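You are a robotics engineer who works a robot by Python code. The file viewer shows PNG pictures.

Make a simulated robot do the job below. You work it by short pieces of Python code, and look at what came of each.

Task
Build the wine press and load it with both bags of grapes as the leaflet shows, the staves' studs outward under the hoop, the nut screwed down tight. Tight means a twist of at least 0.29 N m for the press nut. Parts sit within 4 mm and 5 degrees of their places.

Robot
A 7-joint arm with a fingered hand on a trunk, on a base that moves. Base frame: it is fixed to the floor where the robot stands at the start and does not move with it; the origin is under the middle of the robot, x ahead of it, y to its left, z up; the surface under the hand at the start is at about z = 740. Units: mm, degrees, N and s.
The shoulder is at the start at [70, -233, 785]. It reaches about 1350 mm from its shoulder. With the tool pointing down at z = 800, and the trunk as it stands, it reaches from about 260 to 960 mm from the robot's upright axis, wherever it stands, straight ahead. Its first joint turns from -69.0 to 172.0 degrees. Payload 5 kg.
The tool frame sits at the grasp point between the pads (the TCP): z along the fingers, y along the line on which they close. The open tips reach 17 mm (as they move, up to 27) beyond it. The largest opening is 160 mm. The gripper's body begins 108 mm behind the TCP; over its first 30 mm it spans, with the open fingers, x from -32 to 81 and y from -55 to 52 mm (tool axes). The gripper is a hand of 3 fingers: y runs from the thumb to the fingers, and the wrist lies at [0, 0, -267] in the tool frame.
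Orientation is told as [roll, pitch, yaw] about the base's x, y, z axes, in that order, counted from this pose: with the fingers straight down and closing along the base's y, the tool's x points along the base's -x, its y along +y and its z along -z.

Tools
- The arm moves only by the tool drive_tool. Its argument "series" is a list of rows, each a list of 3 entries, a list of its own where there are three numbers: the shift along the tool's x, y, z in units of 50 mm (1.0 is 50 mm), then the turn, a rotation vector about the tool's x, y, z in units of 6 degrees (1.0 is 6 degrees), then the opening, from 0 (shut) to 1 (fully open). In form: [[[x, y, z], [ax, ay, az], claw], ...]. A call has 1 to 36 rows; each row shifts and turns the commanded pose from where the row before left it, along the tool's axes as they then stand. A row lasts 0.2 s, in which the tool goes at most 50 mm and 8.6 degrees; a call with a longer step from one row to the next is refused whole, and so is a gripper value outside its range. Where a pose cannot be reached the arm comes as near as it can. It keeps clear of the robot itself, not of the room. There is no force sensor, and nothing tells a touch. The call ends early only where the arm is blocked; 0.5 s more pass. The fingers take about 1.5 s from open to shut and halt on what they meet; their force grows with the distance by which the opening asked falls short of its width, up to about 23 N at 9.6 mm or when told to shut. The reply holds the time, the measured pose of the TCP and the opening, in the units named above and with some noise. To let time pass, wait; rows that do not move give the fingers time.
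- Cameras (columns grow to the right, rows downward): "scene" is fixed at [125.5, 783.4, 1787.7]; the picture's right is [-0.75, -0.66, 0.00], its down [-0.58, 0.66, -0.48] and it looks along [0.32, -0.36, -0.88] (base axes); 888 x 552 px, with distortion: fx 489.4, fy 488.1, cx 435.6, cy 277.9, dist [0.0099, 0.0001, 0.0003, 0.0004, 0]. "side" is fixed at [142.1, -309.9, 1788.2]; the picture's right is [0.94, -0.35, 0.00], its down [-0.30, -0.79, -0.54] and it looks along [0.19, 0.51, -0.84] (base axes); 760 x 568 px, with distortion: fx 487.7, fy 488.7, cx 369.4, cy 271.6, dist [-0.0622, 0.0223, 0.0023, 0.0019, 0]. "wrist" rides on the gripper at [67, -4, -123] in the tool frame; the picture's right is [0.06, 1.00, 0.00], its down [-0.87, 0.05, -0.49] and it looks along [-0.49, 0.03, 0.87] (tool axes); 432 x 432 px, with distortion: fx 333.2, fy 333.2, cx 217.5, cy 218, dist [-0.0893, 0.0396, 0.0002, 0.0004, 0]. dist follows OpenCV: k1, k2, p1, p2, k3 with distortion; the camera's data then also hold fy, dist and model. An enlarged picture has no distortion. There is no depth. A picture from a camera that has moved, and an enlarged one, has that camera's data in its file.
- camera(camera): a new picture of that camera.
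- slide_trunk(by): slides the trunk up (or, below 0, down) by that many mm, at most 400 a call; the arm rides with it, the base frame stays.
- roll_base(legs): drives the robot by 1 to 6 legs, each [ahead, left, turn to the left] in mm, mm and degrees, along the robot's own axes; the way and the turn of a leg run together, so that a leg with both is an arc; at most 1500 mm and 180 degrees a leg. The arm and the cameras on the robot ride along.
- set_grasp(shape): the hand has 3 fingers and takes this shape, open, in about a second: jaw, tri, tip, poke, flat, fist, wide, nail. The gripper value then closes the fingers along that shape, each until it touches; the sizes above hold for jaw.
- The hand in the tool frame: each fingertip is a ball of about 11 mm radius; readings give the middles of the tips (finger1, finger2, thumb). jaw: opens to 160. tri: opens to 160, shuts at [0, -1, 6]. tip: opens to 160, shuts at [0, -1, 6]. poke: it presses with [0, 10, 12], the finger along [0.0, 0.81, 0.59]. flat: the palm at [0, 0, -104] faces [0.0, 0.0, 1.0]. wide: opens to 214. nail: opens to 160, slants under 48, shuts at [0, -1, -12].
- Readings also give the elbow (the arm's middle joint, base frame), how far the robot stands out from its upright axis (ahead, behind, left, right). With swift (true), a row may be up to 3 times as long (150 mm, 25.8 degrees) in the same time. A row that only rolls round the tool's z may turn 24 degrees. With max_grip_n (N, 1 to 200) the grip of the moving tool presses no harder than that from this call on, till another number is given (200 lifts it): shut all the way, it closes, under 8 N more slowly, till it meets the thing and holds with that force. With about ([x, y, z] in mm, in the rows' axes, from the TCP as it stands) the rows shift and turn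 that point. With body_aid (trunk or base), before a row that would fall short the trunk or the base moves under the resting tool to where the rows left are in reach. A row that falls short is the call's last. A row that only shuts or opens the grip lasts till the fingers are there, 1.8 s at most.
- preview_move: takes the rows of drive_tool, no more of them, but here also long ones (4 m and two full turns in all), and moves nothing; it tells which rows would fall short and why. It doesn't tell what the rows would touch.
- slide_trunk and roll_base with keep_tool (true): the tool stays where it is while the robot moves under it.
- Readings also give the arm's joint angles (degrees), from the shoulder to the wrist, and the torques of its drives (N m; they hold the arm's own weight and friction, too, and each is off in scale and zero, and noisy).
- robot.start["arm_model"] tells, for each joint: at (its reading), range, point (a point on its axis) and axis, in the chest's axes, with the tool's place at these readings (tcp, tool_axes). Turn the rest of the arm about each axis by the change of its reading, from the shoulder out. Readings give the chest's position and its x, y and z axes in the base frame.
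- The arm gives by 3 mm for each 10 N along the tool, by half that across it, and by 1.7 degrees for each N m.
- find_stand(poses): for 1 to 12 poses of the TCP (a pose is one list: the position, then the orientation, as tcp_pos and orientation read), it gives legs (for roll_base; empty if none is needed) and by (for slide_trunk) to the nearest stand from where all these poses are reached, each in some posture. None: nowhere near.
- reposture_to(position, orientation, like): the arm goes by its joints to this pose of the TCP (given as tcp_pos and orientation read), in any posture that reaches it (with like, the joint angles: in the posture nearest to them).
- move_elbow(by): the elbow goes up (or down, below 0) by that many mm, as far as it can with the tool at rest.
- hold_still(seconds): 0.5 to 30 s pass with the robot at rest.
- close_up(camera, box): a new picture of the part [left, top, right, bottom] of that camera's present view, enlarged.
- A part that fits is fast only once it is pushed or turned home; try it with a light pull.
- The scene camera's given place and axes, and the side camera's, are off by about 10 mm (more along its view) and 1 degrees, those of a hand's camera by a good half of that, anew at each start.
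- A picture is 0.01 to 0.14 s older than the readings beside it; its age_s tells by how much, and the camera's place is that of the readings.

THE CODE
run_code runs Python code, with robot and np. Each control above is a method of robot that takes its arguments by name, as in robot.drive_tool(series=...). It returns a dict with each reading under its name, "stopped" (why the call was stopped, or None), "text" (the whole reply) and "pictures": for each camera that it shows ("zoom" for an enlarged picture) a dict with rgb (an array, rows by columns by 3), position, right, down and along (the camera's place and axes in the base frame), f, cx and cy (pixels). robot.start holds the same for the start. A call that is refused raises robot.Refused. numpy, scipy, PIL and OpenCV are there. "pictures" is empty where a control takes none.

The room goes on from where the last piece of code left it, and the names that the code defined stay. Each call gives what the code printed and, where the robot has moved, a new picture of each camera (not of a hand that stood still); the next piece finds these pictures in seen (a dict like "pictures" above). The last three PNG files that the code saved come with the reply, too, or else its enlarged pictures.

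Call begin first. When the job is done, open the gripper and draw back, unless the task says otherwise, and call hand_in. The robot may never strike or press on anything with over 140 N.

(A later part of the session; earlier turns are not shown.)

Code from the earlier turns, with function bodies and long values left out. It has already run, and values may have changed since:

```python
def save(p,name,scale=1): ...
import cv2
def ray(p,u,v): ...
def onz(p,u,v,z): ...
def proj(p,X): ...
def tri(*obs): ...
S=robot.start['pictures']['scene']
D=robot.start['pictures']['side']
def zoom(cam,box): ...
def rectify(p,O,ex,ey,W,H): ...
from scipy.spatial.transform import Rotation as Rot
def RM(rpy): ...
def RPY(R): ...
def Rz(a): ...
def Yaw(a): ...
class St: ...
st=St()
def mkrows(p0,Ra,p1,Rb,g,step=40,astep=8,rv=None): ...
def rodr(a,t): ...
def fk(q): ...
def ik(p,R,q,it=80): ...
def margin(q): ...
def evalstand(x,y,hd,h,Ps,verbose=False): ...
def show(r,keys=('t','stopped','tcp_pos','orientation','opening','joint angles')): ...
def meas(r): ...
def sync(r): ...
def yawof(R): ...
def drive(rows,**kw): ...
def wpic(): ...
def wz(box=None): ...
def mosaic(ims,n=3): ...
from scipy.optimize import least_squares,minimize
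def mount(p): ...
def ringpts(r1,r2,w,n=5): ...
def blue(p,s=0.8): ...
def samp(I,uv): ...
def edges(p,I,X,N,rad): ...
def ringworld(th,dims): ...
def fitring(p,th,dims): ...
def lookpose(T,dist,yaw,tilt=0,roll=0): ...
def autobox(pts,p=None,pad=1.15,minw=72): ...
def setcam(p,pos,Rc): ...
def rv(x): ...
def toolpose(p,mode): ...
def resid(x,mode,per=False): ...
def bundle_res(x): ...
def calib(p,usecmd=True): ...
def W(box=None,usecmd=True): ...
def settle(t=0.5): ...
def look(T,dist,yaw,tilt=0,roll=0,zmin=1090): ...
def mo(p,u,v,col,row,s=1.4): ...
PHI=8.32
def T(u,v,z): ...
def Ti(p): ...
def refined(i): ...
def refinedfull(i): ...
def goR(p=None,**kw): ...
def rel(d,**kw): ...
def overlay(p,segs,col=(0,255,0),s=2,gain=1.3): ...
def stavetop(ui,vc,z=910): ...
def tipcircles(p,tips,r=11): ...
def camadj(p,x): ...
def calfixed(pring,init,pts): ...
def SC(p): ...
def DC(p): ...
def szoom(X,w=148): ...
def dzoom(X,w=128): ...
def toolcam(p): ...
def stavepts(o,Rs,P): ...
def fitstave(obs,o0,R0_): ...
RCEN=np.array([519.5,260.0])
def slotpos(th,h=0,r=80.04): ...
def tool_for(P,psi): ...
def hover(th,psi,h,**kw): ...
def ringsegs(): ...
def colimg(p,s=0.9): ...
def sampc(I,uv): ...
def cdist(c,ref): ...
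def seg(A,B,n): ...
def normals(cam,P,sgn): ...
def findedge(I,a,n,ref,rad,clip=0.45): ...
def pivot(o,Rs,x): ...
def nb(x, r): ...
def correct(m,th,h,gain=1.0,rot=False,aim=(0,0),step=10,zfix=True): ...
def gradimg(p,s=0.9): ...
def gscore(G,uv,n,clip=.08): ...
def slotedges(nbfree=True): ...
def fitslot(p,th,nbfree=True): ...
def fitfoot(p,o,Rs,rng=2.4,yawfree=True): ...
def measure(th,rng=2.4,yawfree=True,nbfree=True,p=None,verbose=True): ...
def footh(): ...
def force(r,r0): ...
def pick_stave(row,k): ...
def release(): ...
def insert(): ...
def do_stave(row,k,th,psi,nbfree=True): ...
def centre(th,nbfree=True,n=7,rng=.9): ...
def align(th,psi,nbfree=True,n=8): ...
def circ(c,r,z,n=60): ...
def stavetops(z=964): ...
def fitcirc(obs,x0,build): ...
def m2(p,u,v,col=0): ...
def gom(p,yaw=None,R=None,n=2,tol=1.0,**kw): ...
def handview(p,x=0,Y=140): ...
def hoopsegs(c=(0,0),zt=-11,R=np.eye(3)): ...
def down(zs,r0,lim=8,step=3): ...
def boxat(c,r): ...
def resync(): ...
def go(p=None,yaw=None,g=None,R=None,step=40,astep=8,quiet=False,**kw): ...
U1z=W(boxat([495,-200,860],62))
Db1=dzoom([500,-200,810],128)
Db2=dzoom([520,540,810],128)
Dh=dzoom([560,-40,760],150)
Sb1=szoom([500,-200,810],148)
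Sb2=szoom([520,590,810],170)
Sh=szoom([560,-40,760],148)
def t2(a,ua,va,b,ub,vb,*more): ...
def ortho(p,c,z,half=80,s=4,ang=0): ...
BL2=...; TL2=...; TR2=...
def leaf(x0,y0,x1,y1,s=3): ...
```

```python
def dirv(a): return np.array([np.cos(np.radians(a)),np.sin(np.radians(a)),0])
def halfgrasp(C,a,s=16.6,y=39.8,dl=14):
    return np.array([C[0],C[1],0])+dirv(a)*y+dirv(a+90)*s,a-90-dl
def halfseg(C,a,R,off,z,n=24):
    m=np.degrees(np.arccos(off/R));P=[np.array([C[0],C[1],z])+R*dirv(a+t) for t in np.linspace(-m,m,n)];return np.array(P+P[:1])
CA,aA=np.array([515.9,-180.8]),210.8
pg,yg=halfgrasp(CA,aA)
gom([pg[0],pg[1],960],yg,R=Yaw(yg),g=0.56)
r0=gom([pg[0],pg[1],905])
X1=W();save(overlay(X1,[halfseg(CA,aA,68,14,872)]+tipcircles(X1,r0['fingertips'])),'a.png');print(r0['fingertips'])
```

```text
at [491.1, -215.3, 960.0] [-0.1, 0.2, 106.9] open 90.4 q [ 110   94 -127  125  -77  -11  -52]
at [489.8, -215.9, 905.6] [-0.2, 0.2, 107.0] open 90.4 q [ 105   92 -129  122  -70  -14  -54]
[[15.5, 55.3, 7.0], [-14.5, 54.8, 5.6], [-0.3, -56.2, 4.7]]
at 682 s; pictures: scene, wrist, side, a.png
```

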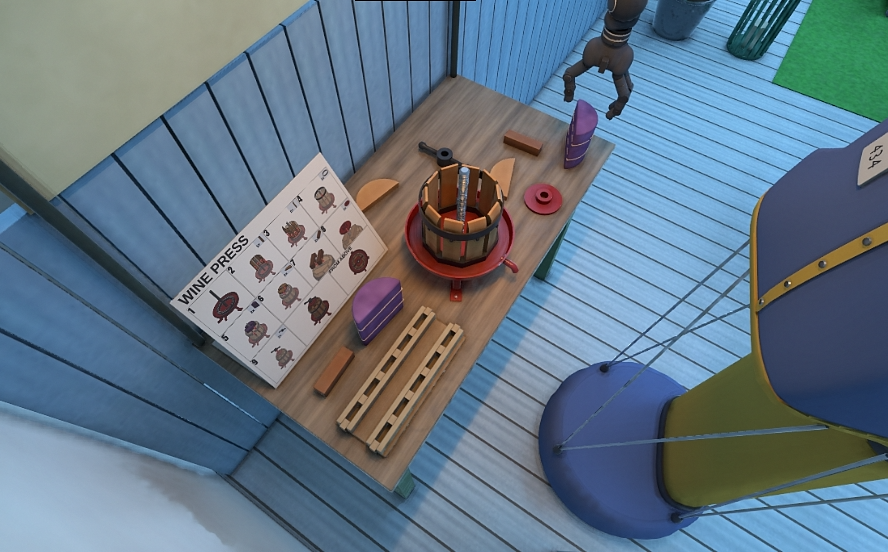

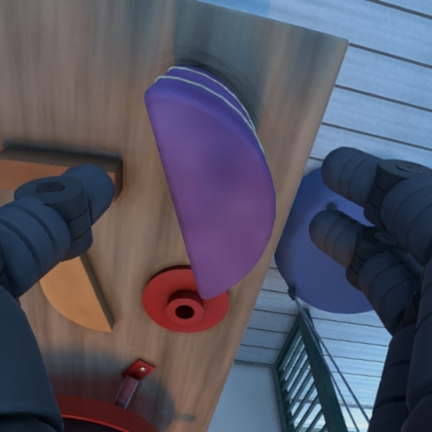

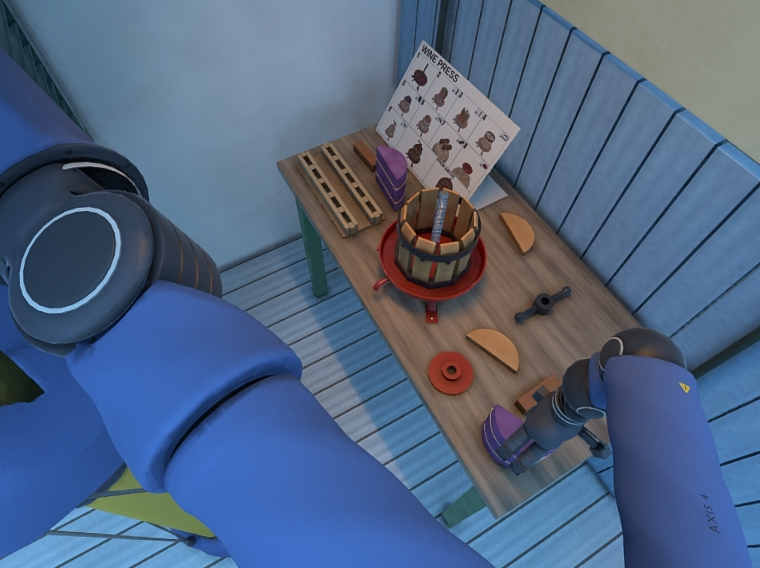

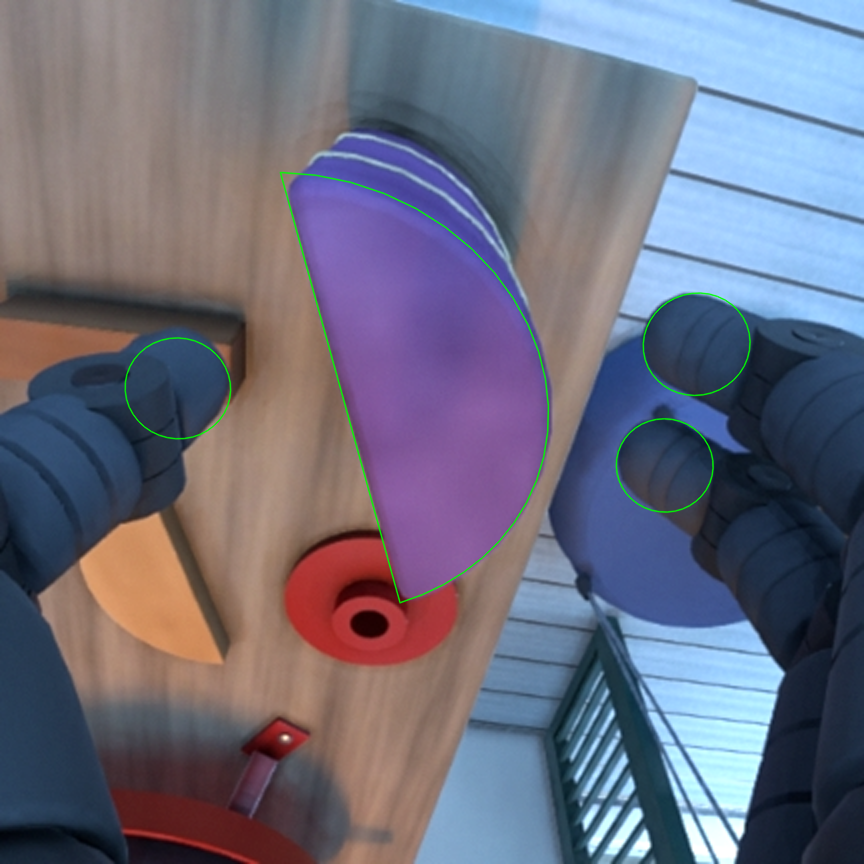

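```python
pg2=pg+dirv(aA-14)*2.0
r0=gom([pg2[0],pg2[1],872],step=10)
for g in (0.44,0.40,0.37,0.34,0.30,0.25,0.0):
    goR(g=g,max_grip_n=200,quiet=True);r=settle();print(g,r['opening'],r['fingertips'],force(r,r0))
X2=W();save(overlay(X2,[halfseg(CA,aA,68,14,872)]+tipcircles(X2,r['fingertips'])),'a.png');save(szoom([500,-200,850],148),'b.png')
```

```text
at [487.4, -215.9, 871.2] [-0.2, 0.2, 107.0] open 90.4 q [ 101   90 -131  120  -64  -15  -55]
0.44 69.7 [[14.9, 45.1, 6.0], [-15.0, 45.5, 5.9], [0.0, -46.8, 5.2]] [-0.72  0.24  1.07]
0.4 64.0 [[15.5, 43.9, 6.0], [-15.5, 42.8, 6.6], [0.1, -44.0, 6.0]] [-0.66 -0.02  1.29]
0.37 60.1 [[14.8, 40.2, 5.6], [-15.5, 41.6, 6.3], [0.0, -42.1, 5.1]] [-0.73  0.61  0.64]
0.34 54.2 [[14.3, 35.9, 6.8], [-16.1, 40.4, 5.9], [-0.7, -39.5, 5.4]] [ 0.53  0.06 -0.87]
0.3 50.8 [[15.2, 30.0, 4.7], [-14.5, 39.7, 7.1], [0.0, -36.8, 6.0]] [-0.44 -1.24  1.26]
0.25 48.4 [[15.3, 28.2, 5.2], [-15.5, 38.9, 6.8], [0.6, -35.6, 3.9]] [-1.41 -1.4   1.38]
0.0 48.3 [[15.3, 28.2, 5.2], [-15.5, 38.9, 6.8], [0.6, -35.6, 3.9]] [-1.71 -1.28  2.03]
at 694 s; pictures: scene, wrist, side, a.png, b.png
```

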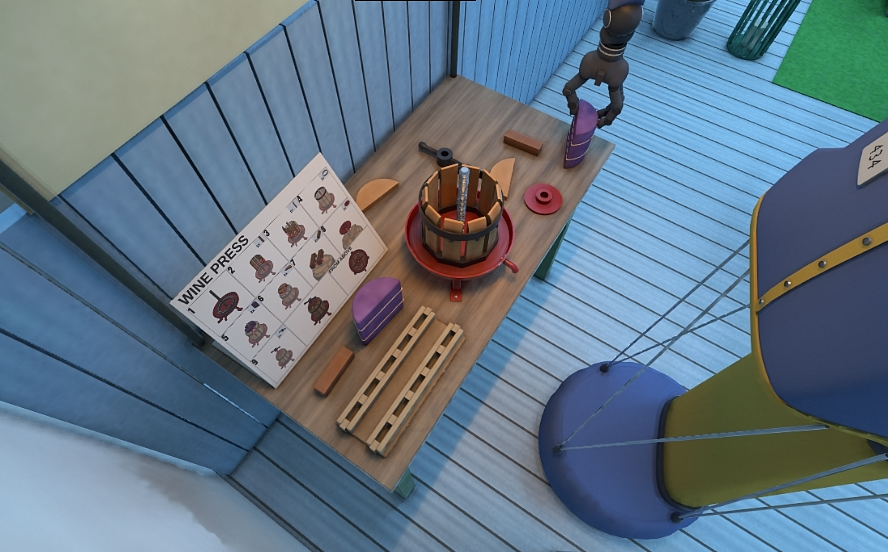

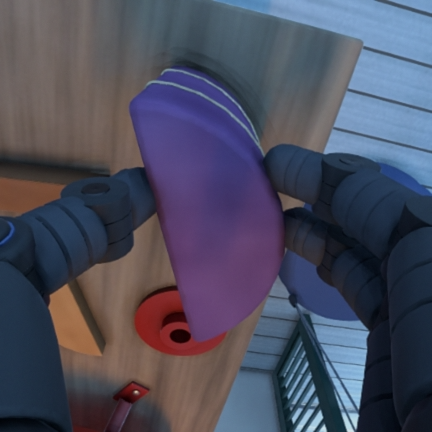

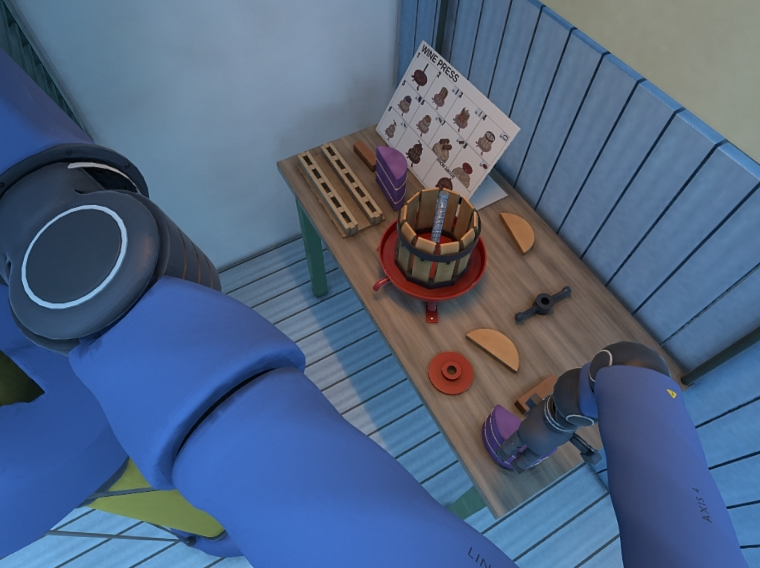

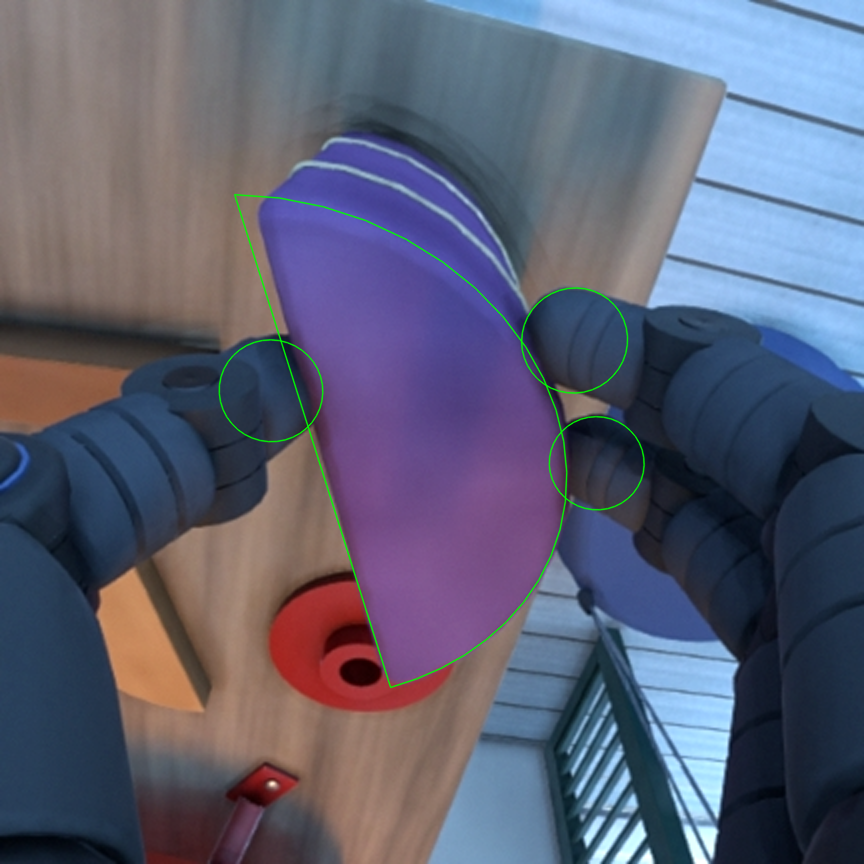

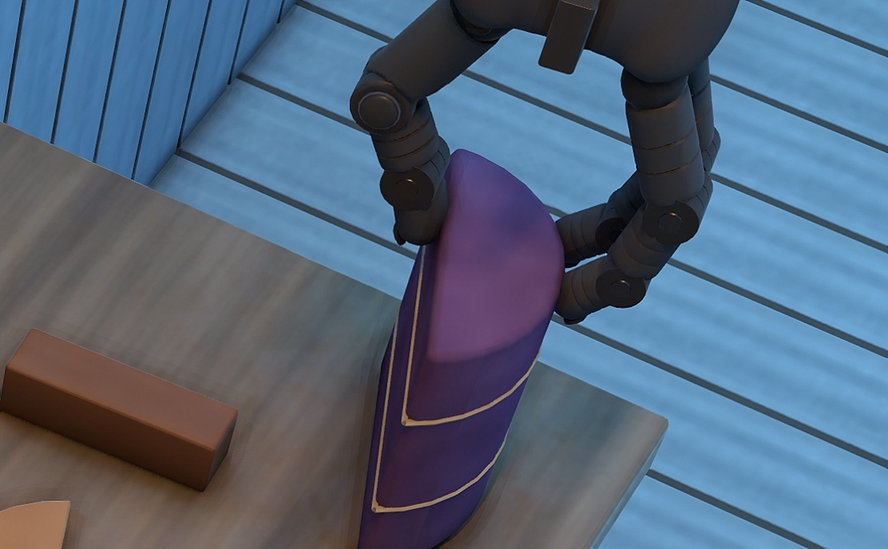

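```python
rel([0,0,10],step=2.5);r=settle(1.0);print(r['opening'],r['fingertips'],force(r,r0))
X3=W();settle(2.0);X4=W()
save(mosaic([overlay(x,[],s=1.5) for x in (X2,X3,X4)]),'a.png');save(szoom([500,-200,820],148),'b.png')
```

```text
go [ 486.72 -215.99  883.05] 106.8 err [ 1.08  0.39 -0.45] [-0.26 -0.18  0.3 ] open 48.3 q [ 102   91 -129  121  -66  -15  -54]
48.3 [[15.3, 28.2, 5.2], [-15.5, 38.9, 6.8], [0.6, -35.6, 3.9]] [-1.89 -0.05 -4.77]
at 698 s; pictures: scene, wrist, side, a.png, b.png
```

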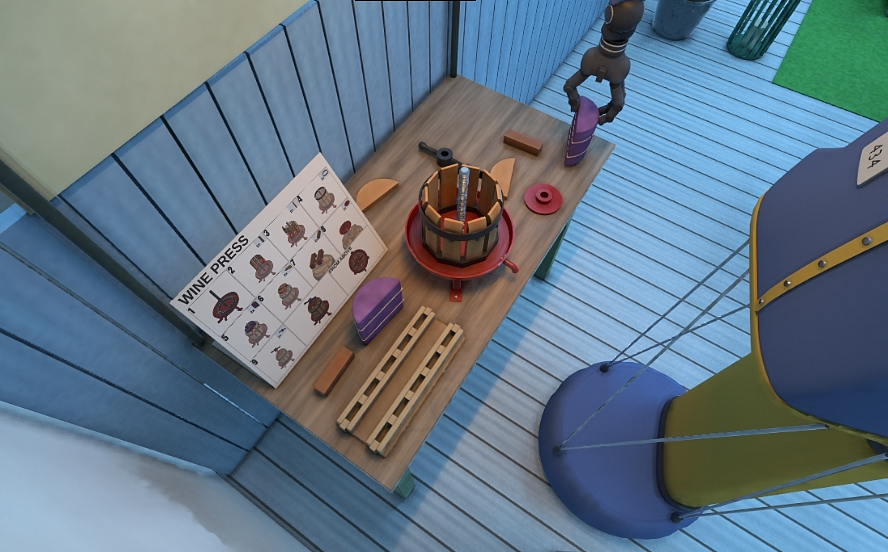

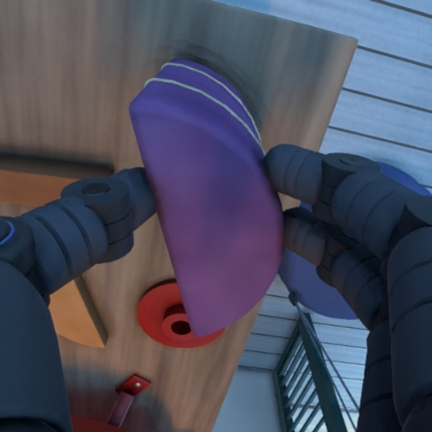

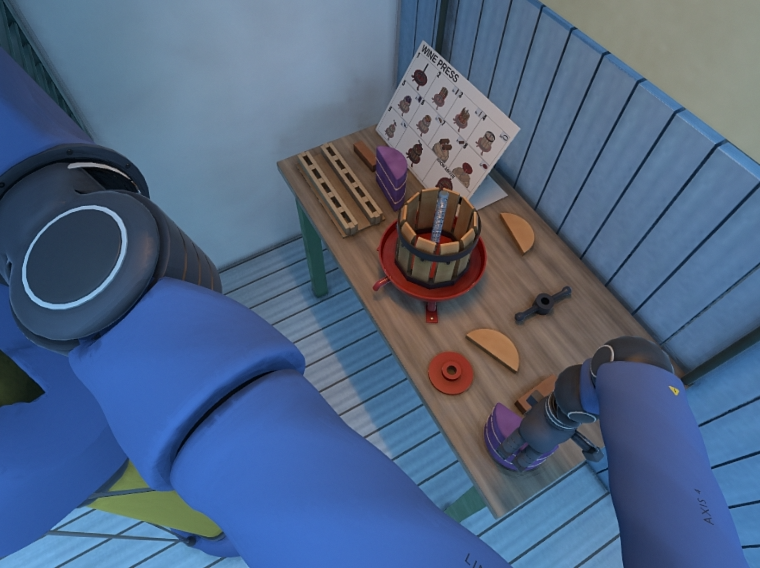

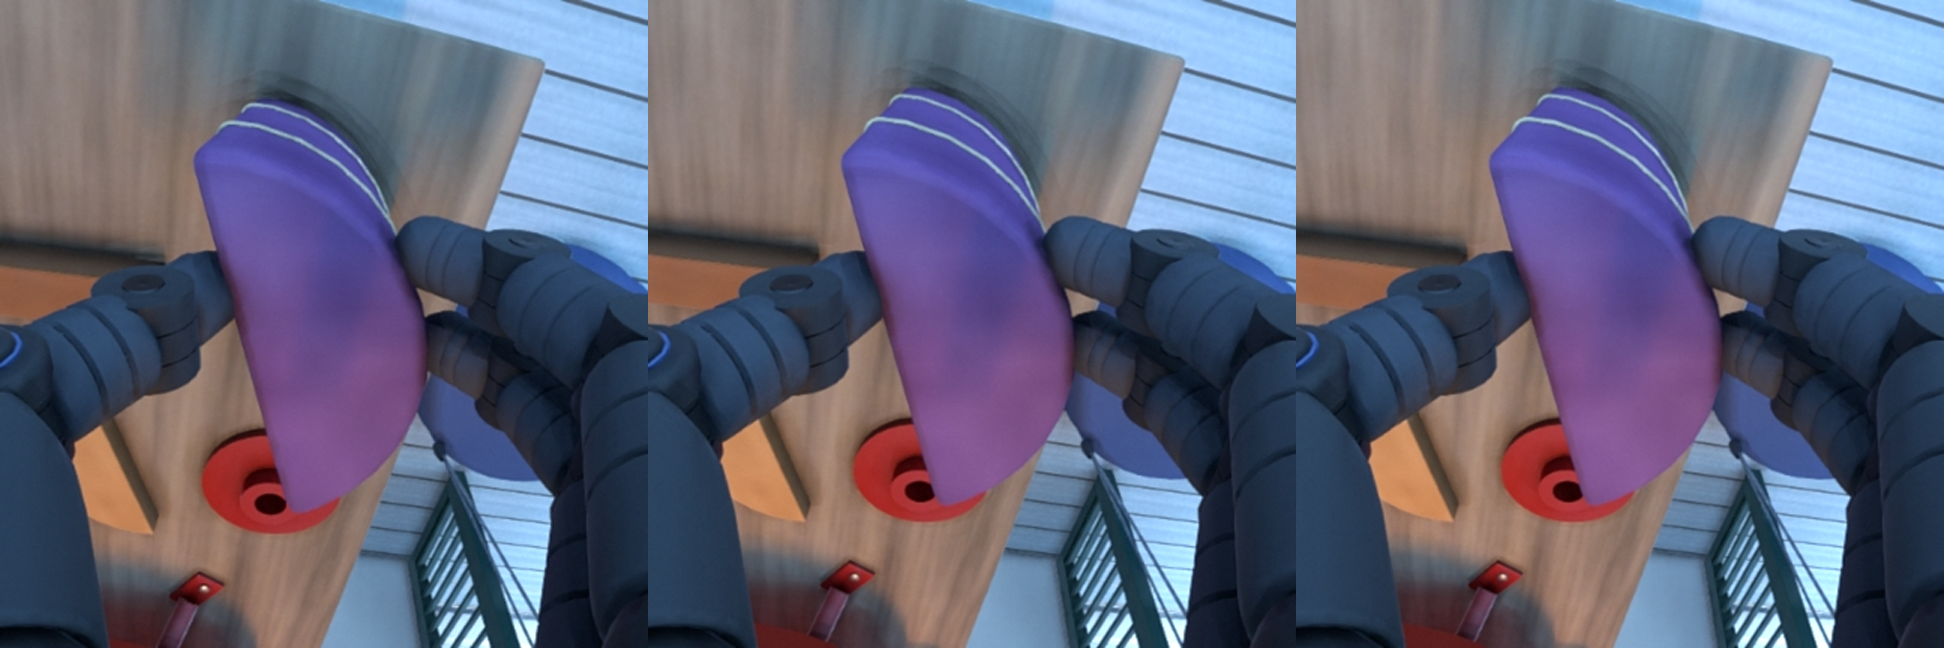

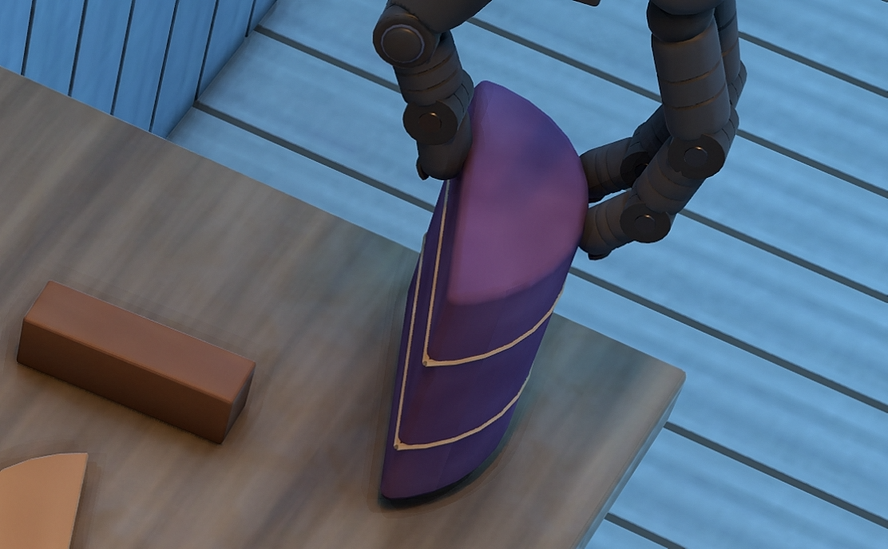

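```python
rel([0,0,20],step=4,quiet=True);r=settle(1.0);print(r['opening'],r['fingertips'],force(r,r0))
X5=W();X5s=szoom([500,-200,840],148);X5d=dzoom([500,-200,840],128)
from scipy.spatial import ConvexHull
def bagpts(R=68,off=14,H=135.5,rho=5):
    m=np.arccos((off+rho)/(R-rho));t=np.linspace(-m,m,25);core=np.stack([(R-rho)*np.cos(t),(R-rho)*np.sin(t)],1)
    sph=np.array([[np.cos(e)*np.cos(a),np.cos(e)*np.sin(a),np.sin(e)] for e in np.radians([0,25,50,72,90]) for a in np.radians(np.arange(0,360,20))])*rho
    P=[np.c_[core,np.full(len(core),z)][:,None]+sph*[1,1,sg] for z,sg in ((H-rho,1),(rho,-1))]
    P=np.concatenate([p.reshape(-1,3) for p in P]);return P[ConvexHull(P).vertices]
def purple(p):
    c=colimg(p,.7);return (c[...,2]>c[...,1]*1.32+2)&(c[...,0]>c[...,1]*0.93)&(c[...,2]>c[...,0]*.85)&(c[...,2]>32)
def bagedge(p,near):
    m=cv2.morphologyEx(purple(p).astype(np.uint8),cv2.MORPH_CLOSE,np.ones((9,9),np.uint8));m=cv2.morphologyEx(m,cv2.MORPH_OPEN,np.ones((5,5),np.uint8))
    cs,_=cv2.findContours(m,cv2.RETR_EXTERNAL,cv2.CHAIN_APPROX_NONE);u=proj(p,near)[0]
    c=max(cs,key=lambda c:cv2.pointPolygonTest(c,(float(u[0]),float(u[1])),True))[:,0].astype(float)
    ok=(c[:,0]>3)&(c[:,1]>3)&(c[:,0]<m.shape[1]-4)&(c[:,1]<m.shape[0]-4);return c[ok][::4]
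def hulldist(p,X,e):
    h=ConvexHull(proj(p,X)).equations;return (e@h[:,:2].T+h[:,2]).max(1)*np.linalg.norm(X.mean(0)-p['position'])/p['f']
BP=bagpts()
def fitbag(views,o,Rb,P=None,prior=(10,5)):
    P=BP if P is None else P;cen=np.array([38,0,68.]);Es=[bagedge(p,o+Rb@cen) for p in views]
    def pose(x): R=rv(x[3:])@Rb;return o+Rb@cen+x[:3]-R@cen,R
    def f(x):
        o1,R1=pose(x);X=P@R1.T+o1;return np.concatenate([hulldist(p,X,e) for p,e in zip(views,Es)]+[x[:3]/prior[0],x[3:]/prior[1]])
    s=least_squares(f,np.zeros(6),loss='soft_l1',f_scale=.7,diff_step=None,x_scale=1.);s=least_squares(f,s.x,loss='cauchy',f_scale=.7)
    o1,R1=pose(s.x);X=P@R1.T+o1;ims=[]
    for p,e in zip(views,Es):
        uv=proj(p,X);im=np.clip(p['rgb']*1.3,0,255).astype(np.uint8).copy()
        for u in e: cv2.circle(im,(int(u[0]),int(u[1])),1,(255,255,0),-1)
        cv2.polylines(im,[np.round(uv[ConvexHull(uv).vertices]*16).astype(np.int32)],True,(0,255,0),1,cv2.LINE_AA,4);ims.append(im)
    return o1,R1,ims,[round(float(np.median(np.abs(hulldist(p,X,e)))),2) for p,e in zip(views,Es)]
o1,R1,ims,q=fitbag([U1z,X1,Db1,Sb1],np.array([*CA,740]),Rz(aA));print(o1,Rot.from_matrix(R1).as_euler('xyz',degrees=True),q)
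save(mosaic(ims,2),'a.png')
o2,R2,ims,q=fitbag([X5,X5s,X5d],np.array([*CA,769]),Rz(aA));print(o2,Rot.from_matrix(R2).as_euler('xyz',degrees=True),q)
save(mosaic(ims,2),'b.png')
```

```text
48.2 [[15.3, 28.2, 5.2], [-15.5, 38.9, 6.8], [0.6, -35.6, 3.9]] [-2.11  0.27 -3.77]
[ 515.19 -180.3   739.36] [  -0.07   -0.05 -149.06] [0.5, 0.4, 0.21, 0.37]
[ 516.46 -187.46  769.62] [   2.41   -0.62 -151.32] [0.58, 0.58, 2.11]
at 700 s; pictures: scene, wrist, side, a.png, b.png
```

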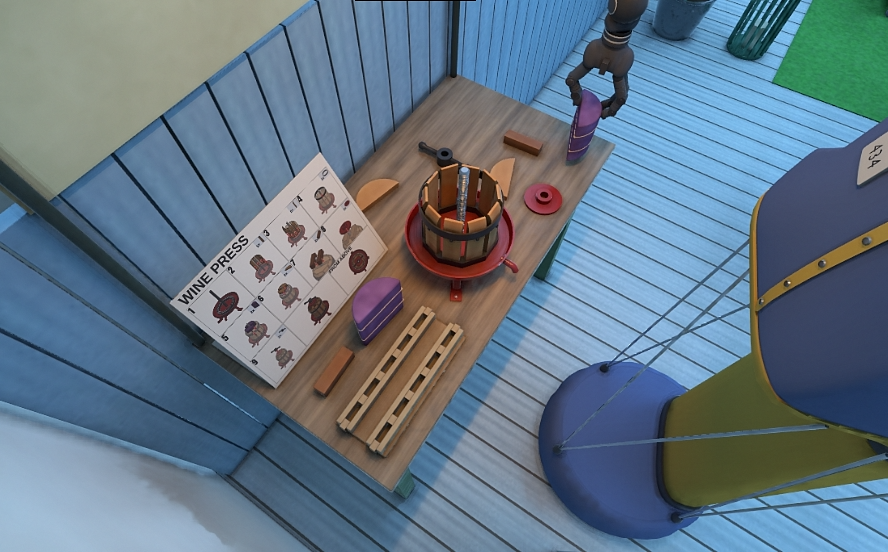

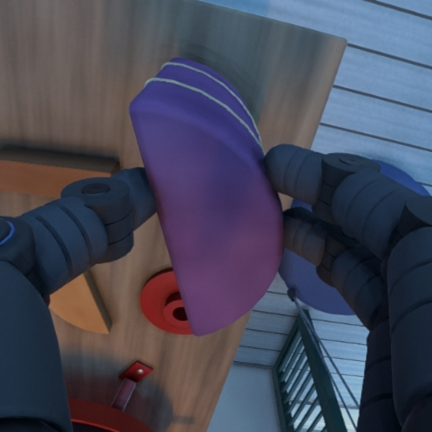

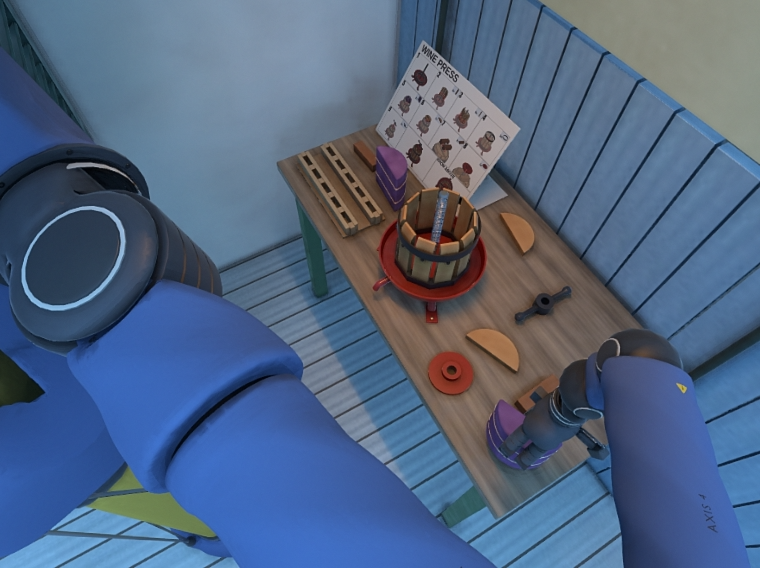

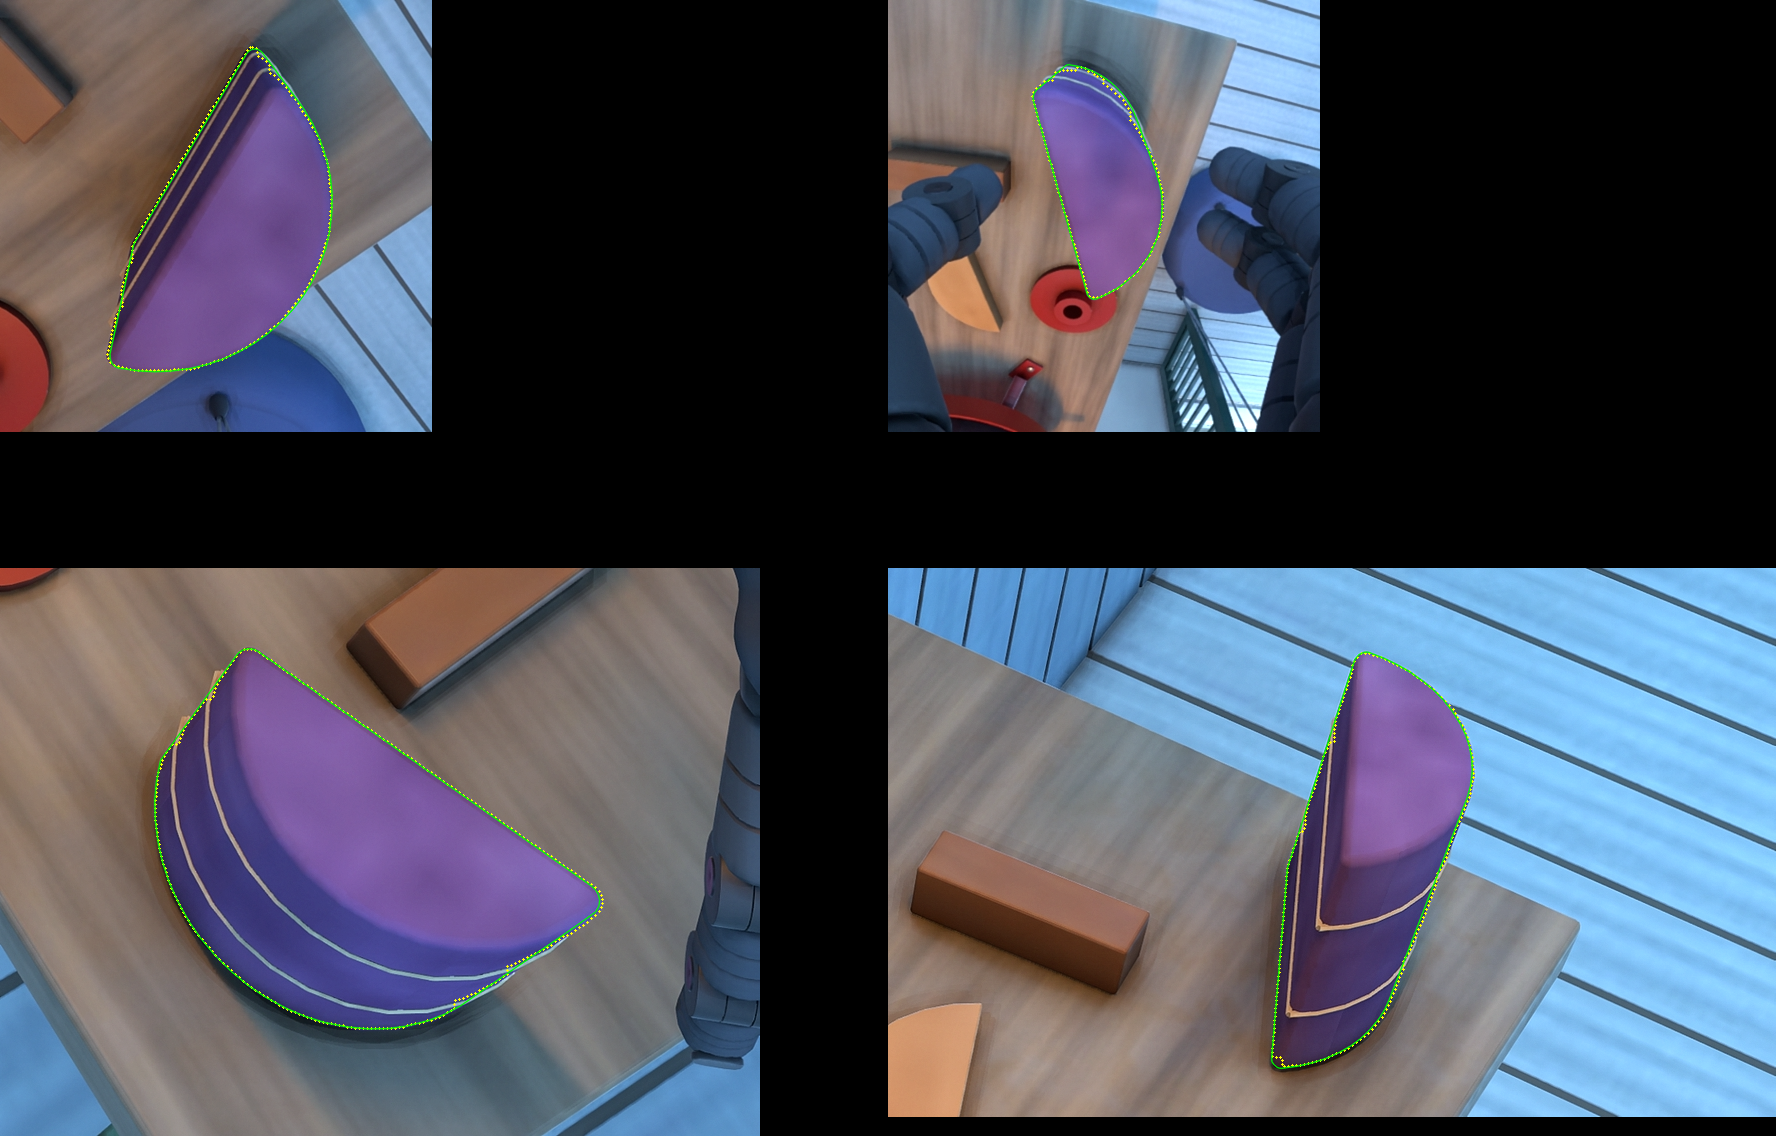

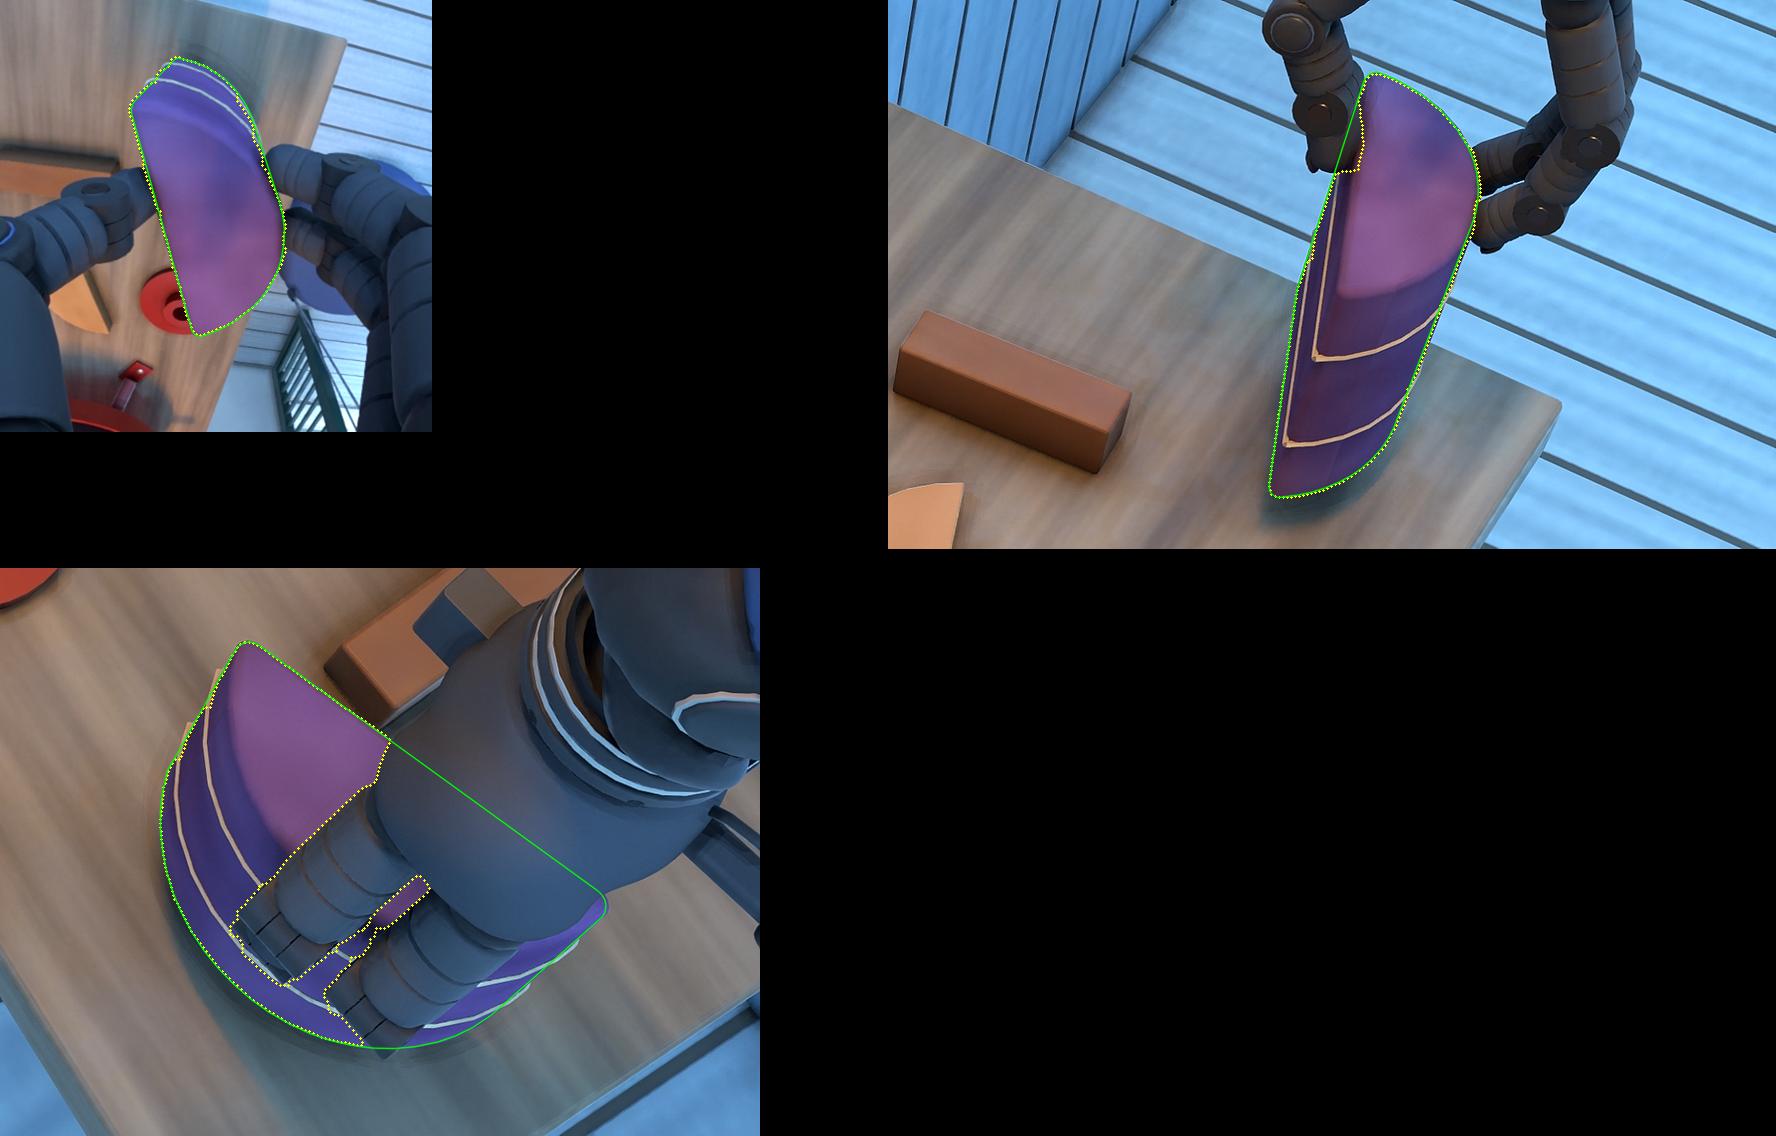

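```python
def inhand(p,o,R): return p['tR'].T@(o-p['tp']),p['tR'].T@R
st.bo,st.bR=inhand(X5,o2,R2)
print('tips in bag frame',[(st.bR.T@(np.array(t)-st.bo)).round(1) for t in st.last['fingertips']])
def objpose(o,R): Rt=R@st.bR.T;return np.array(o,float)-Rt@st.bo,Rt
def goobj(o,a,meas_=False,**kw):
    p,Rt=objpose(o,Rz(a));y=yawof(Rt);y+=360*round((st.yaw-y)/360)
    if meas_: return gom(p,y,R=Rt,**kw)
    return go(p-st.off,y,R=Rt,**kw)
goR([500,-170,1000],step=15,quiet=True)
aN=PHI+180
goobj([500,60,990],aN,step=20,astep=4)
goobj([*(RCEN+dirv(aN)[:2]*14),990],aN,True,step=20,astep=4,n=1)
Y1_=W();Y1s=szoom([480,255,1030],190)
o2,R2,ims,q=fitbag([Y1_,Y1s],Y1_['tp']+Y1_['tR']@st.bo,Y1_['tR']@st.bR);print(Ti(o2-[*RCEN,0]),Rot.from_matrix(Rz(-aN)@R2).as_rotvec(degrees=True),q)
print(inhand(Y1_,o2,R2)[0],st.bo)
save(mosaic(ims,2),'b.png')
```

```text
tips in bag frame [array([ 70.9,  26.4, 126.1]), array([ 75.1,  -6. , 125.7]), array([  5.5,  25. , 128.3])]
go [ 462.01   36.9  1123.88] 86.6 err [ 1.19 -0.2  -3.18] [-0.28 -0.33 -0.11] open 47.2 q [ 119   67 -119  138  -79    5    8]
at [468.1, 234.2, 1122.7] [-0.3, -2.4, 86.6] open 47.1 q [ 113   43 -115  129  -71    6   23]
[-15.17  -7.69 987.28] [ 2.03 -0.88 -1.82] [1.14, 0.31]
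[-12.93 -35.94 136.14] [-19.96 -35.29 133.08]
at 710 s; pictures: scene, wrist, side, b.png
```

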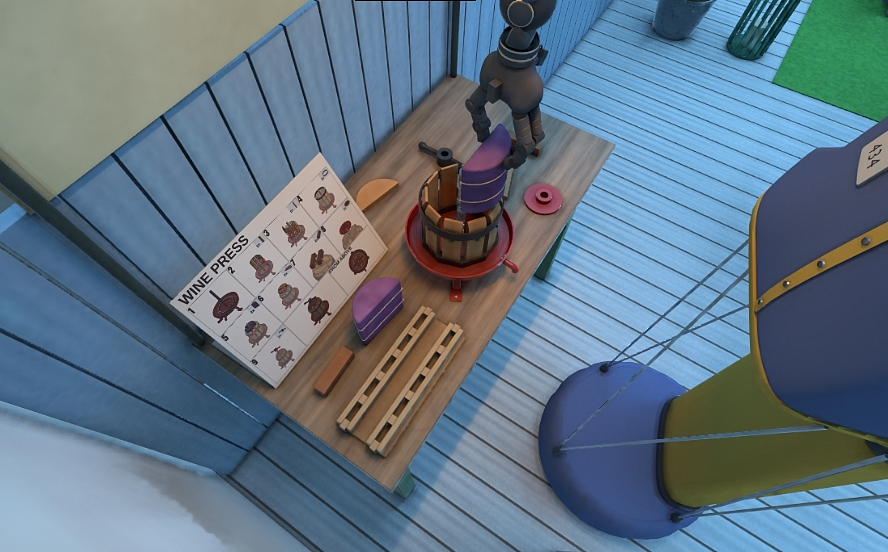

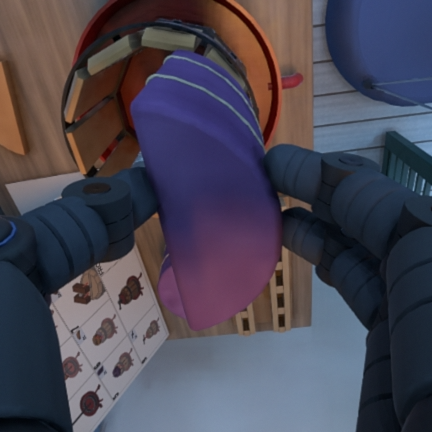

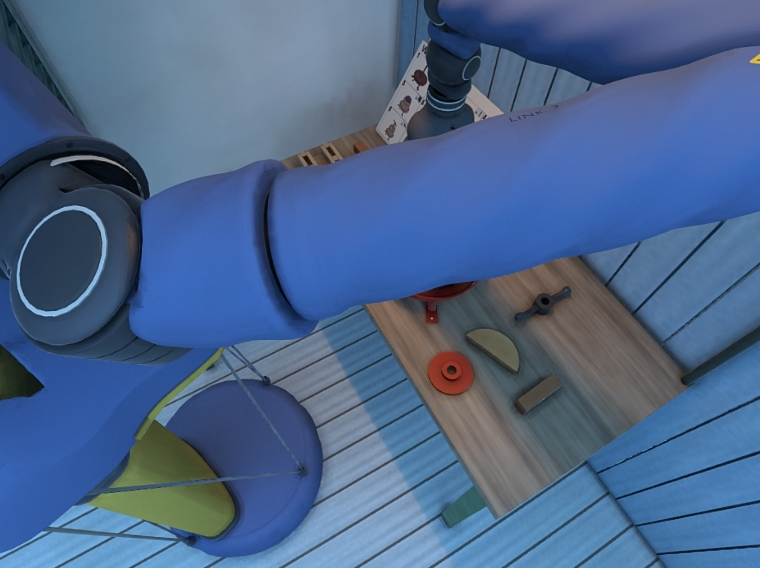

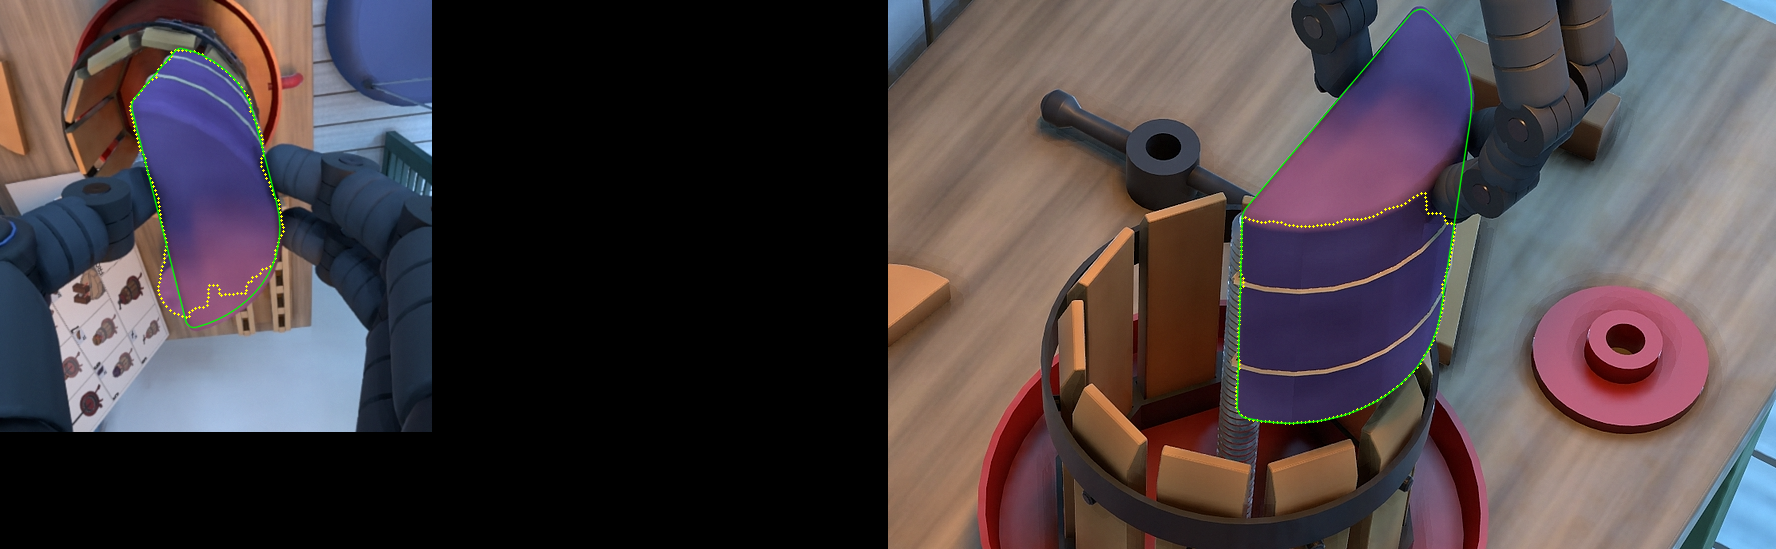

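```python
def purple(p):
    c=colimg(p,.7);return (c[...,2]>c[...,1]*1.25+2)&(c[...,0]>c[...,1]*0.9)&(c[...,2]>c[...,0]*.68)&(c[...,2]>32)
def bagcheck(a,cen,side=False):
    w=W();o=w['tp']+w['tR']@st.bo;R=w['tR']@st.bR;views=[w,szoom(o+R@[38,0,80],190)]
    if side: views.append(dzoom(o+R@[38,0,80],150))
    o,R,ims,q=fitbag(views,o,R,prior=(3,1.5));st.bo,st.bR=inhand(w,o,R)
    print('bag at',Ti(o-[*cen,0]),'rot',Rot.from_matrix(Rz(-a)@R).as_rotvec(degrees=True),q,'tips',[(st.bR.T@(np.array(t)-st.bo)).round(1) for t in st.last['fingertips']])
    return o,R,ims
o,R,ims=bagcheck(aN,RCEN)
goobj([*RCEN,974],aN,True,step=8,astep=2,n=1)
o,R,ims=bagcheck(aN,RCEN);save(mosaic(ims,2),'b.png')
```

```text
bag at [-15.63  -7.2  988.75] rot [ 2.27 -0.86 -1.6 ] [0.66, 0.4] tips [array([ 71.2,  27.4, 125.8]), array([ 75.7,  -4.3, 126.6]), array([  6.6,  22.8, 127.5])]
at [480.9, 237.2, 1106.4] [-0.8, -4.8, 88.1] open 47.1 q [ 112   44 -115  128  -69    4   19]
bag at [  0.15  -1.98 974.45] rot [ 0.76 -0.15 -0.45] [0.75, 0.4] tips [array([ 71.3,  27.5, 125. ]), array([ 76. ,  -4.2, 126.2]), array([  6.8,  22.6, 127.1])]
at 713 s; pictures: scene, wrist, side, b.png
```

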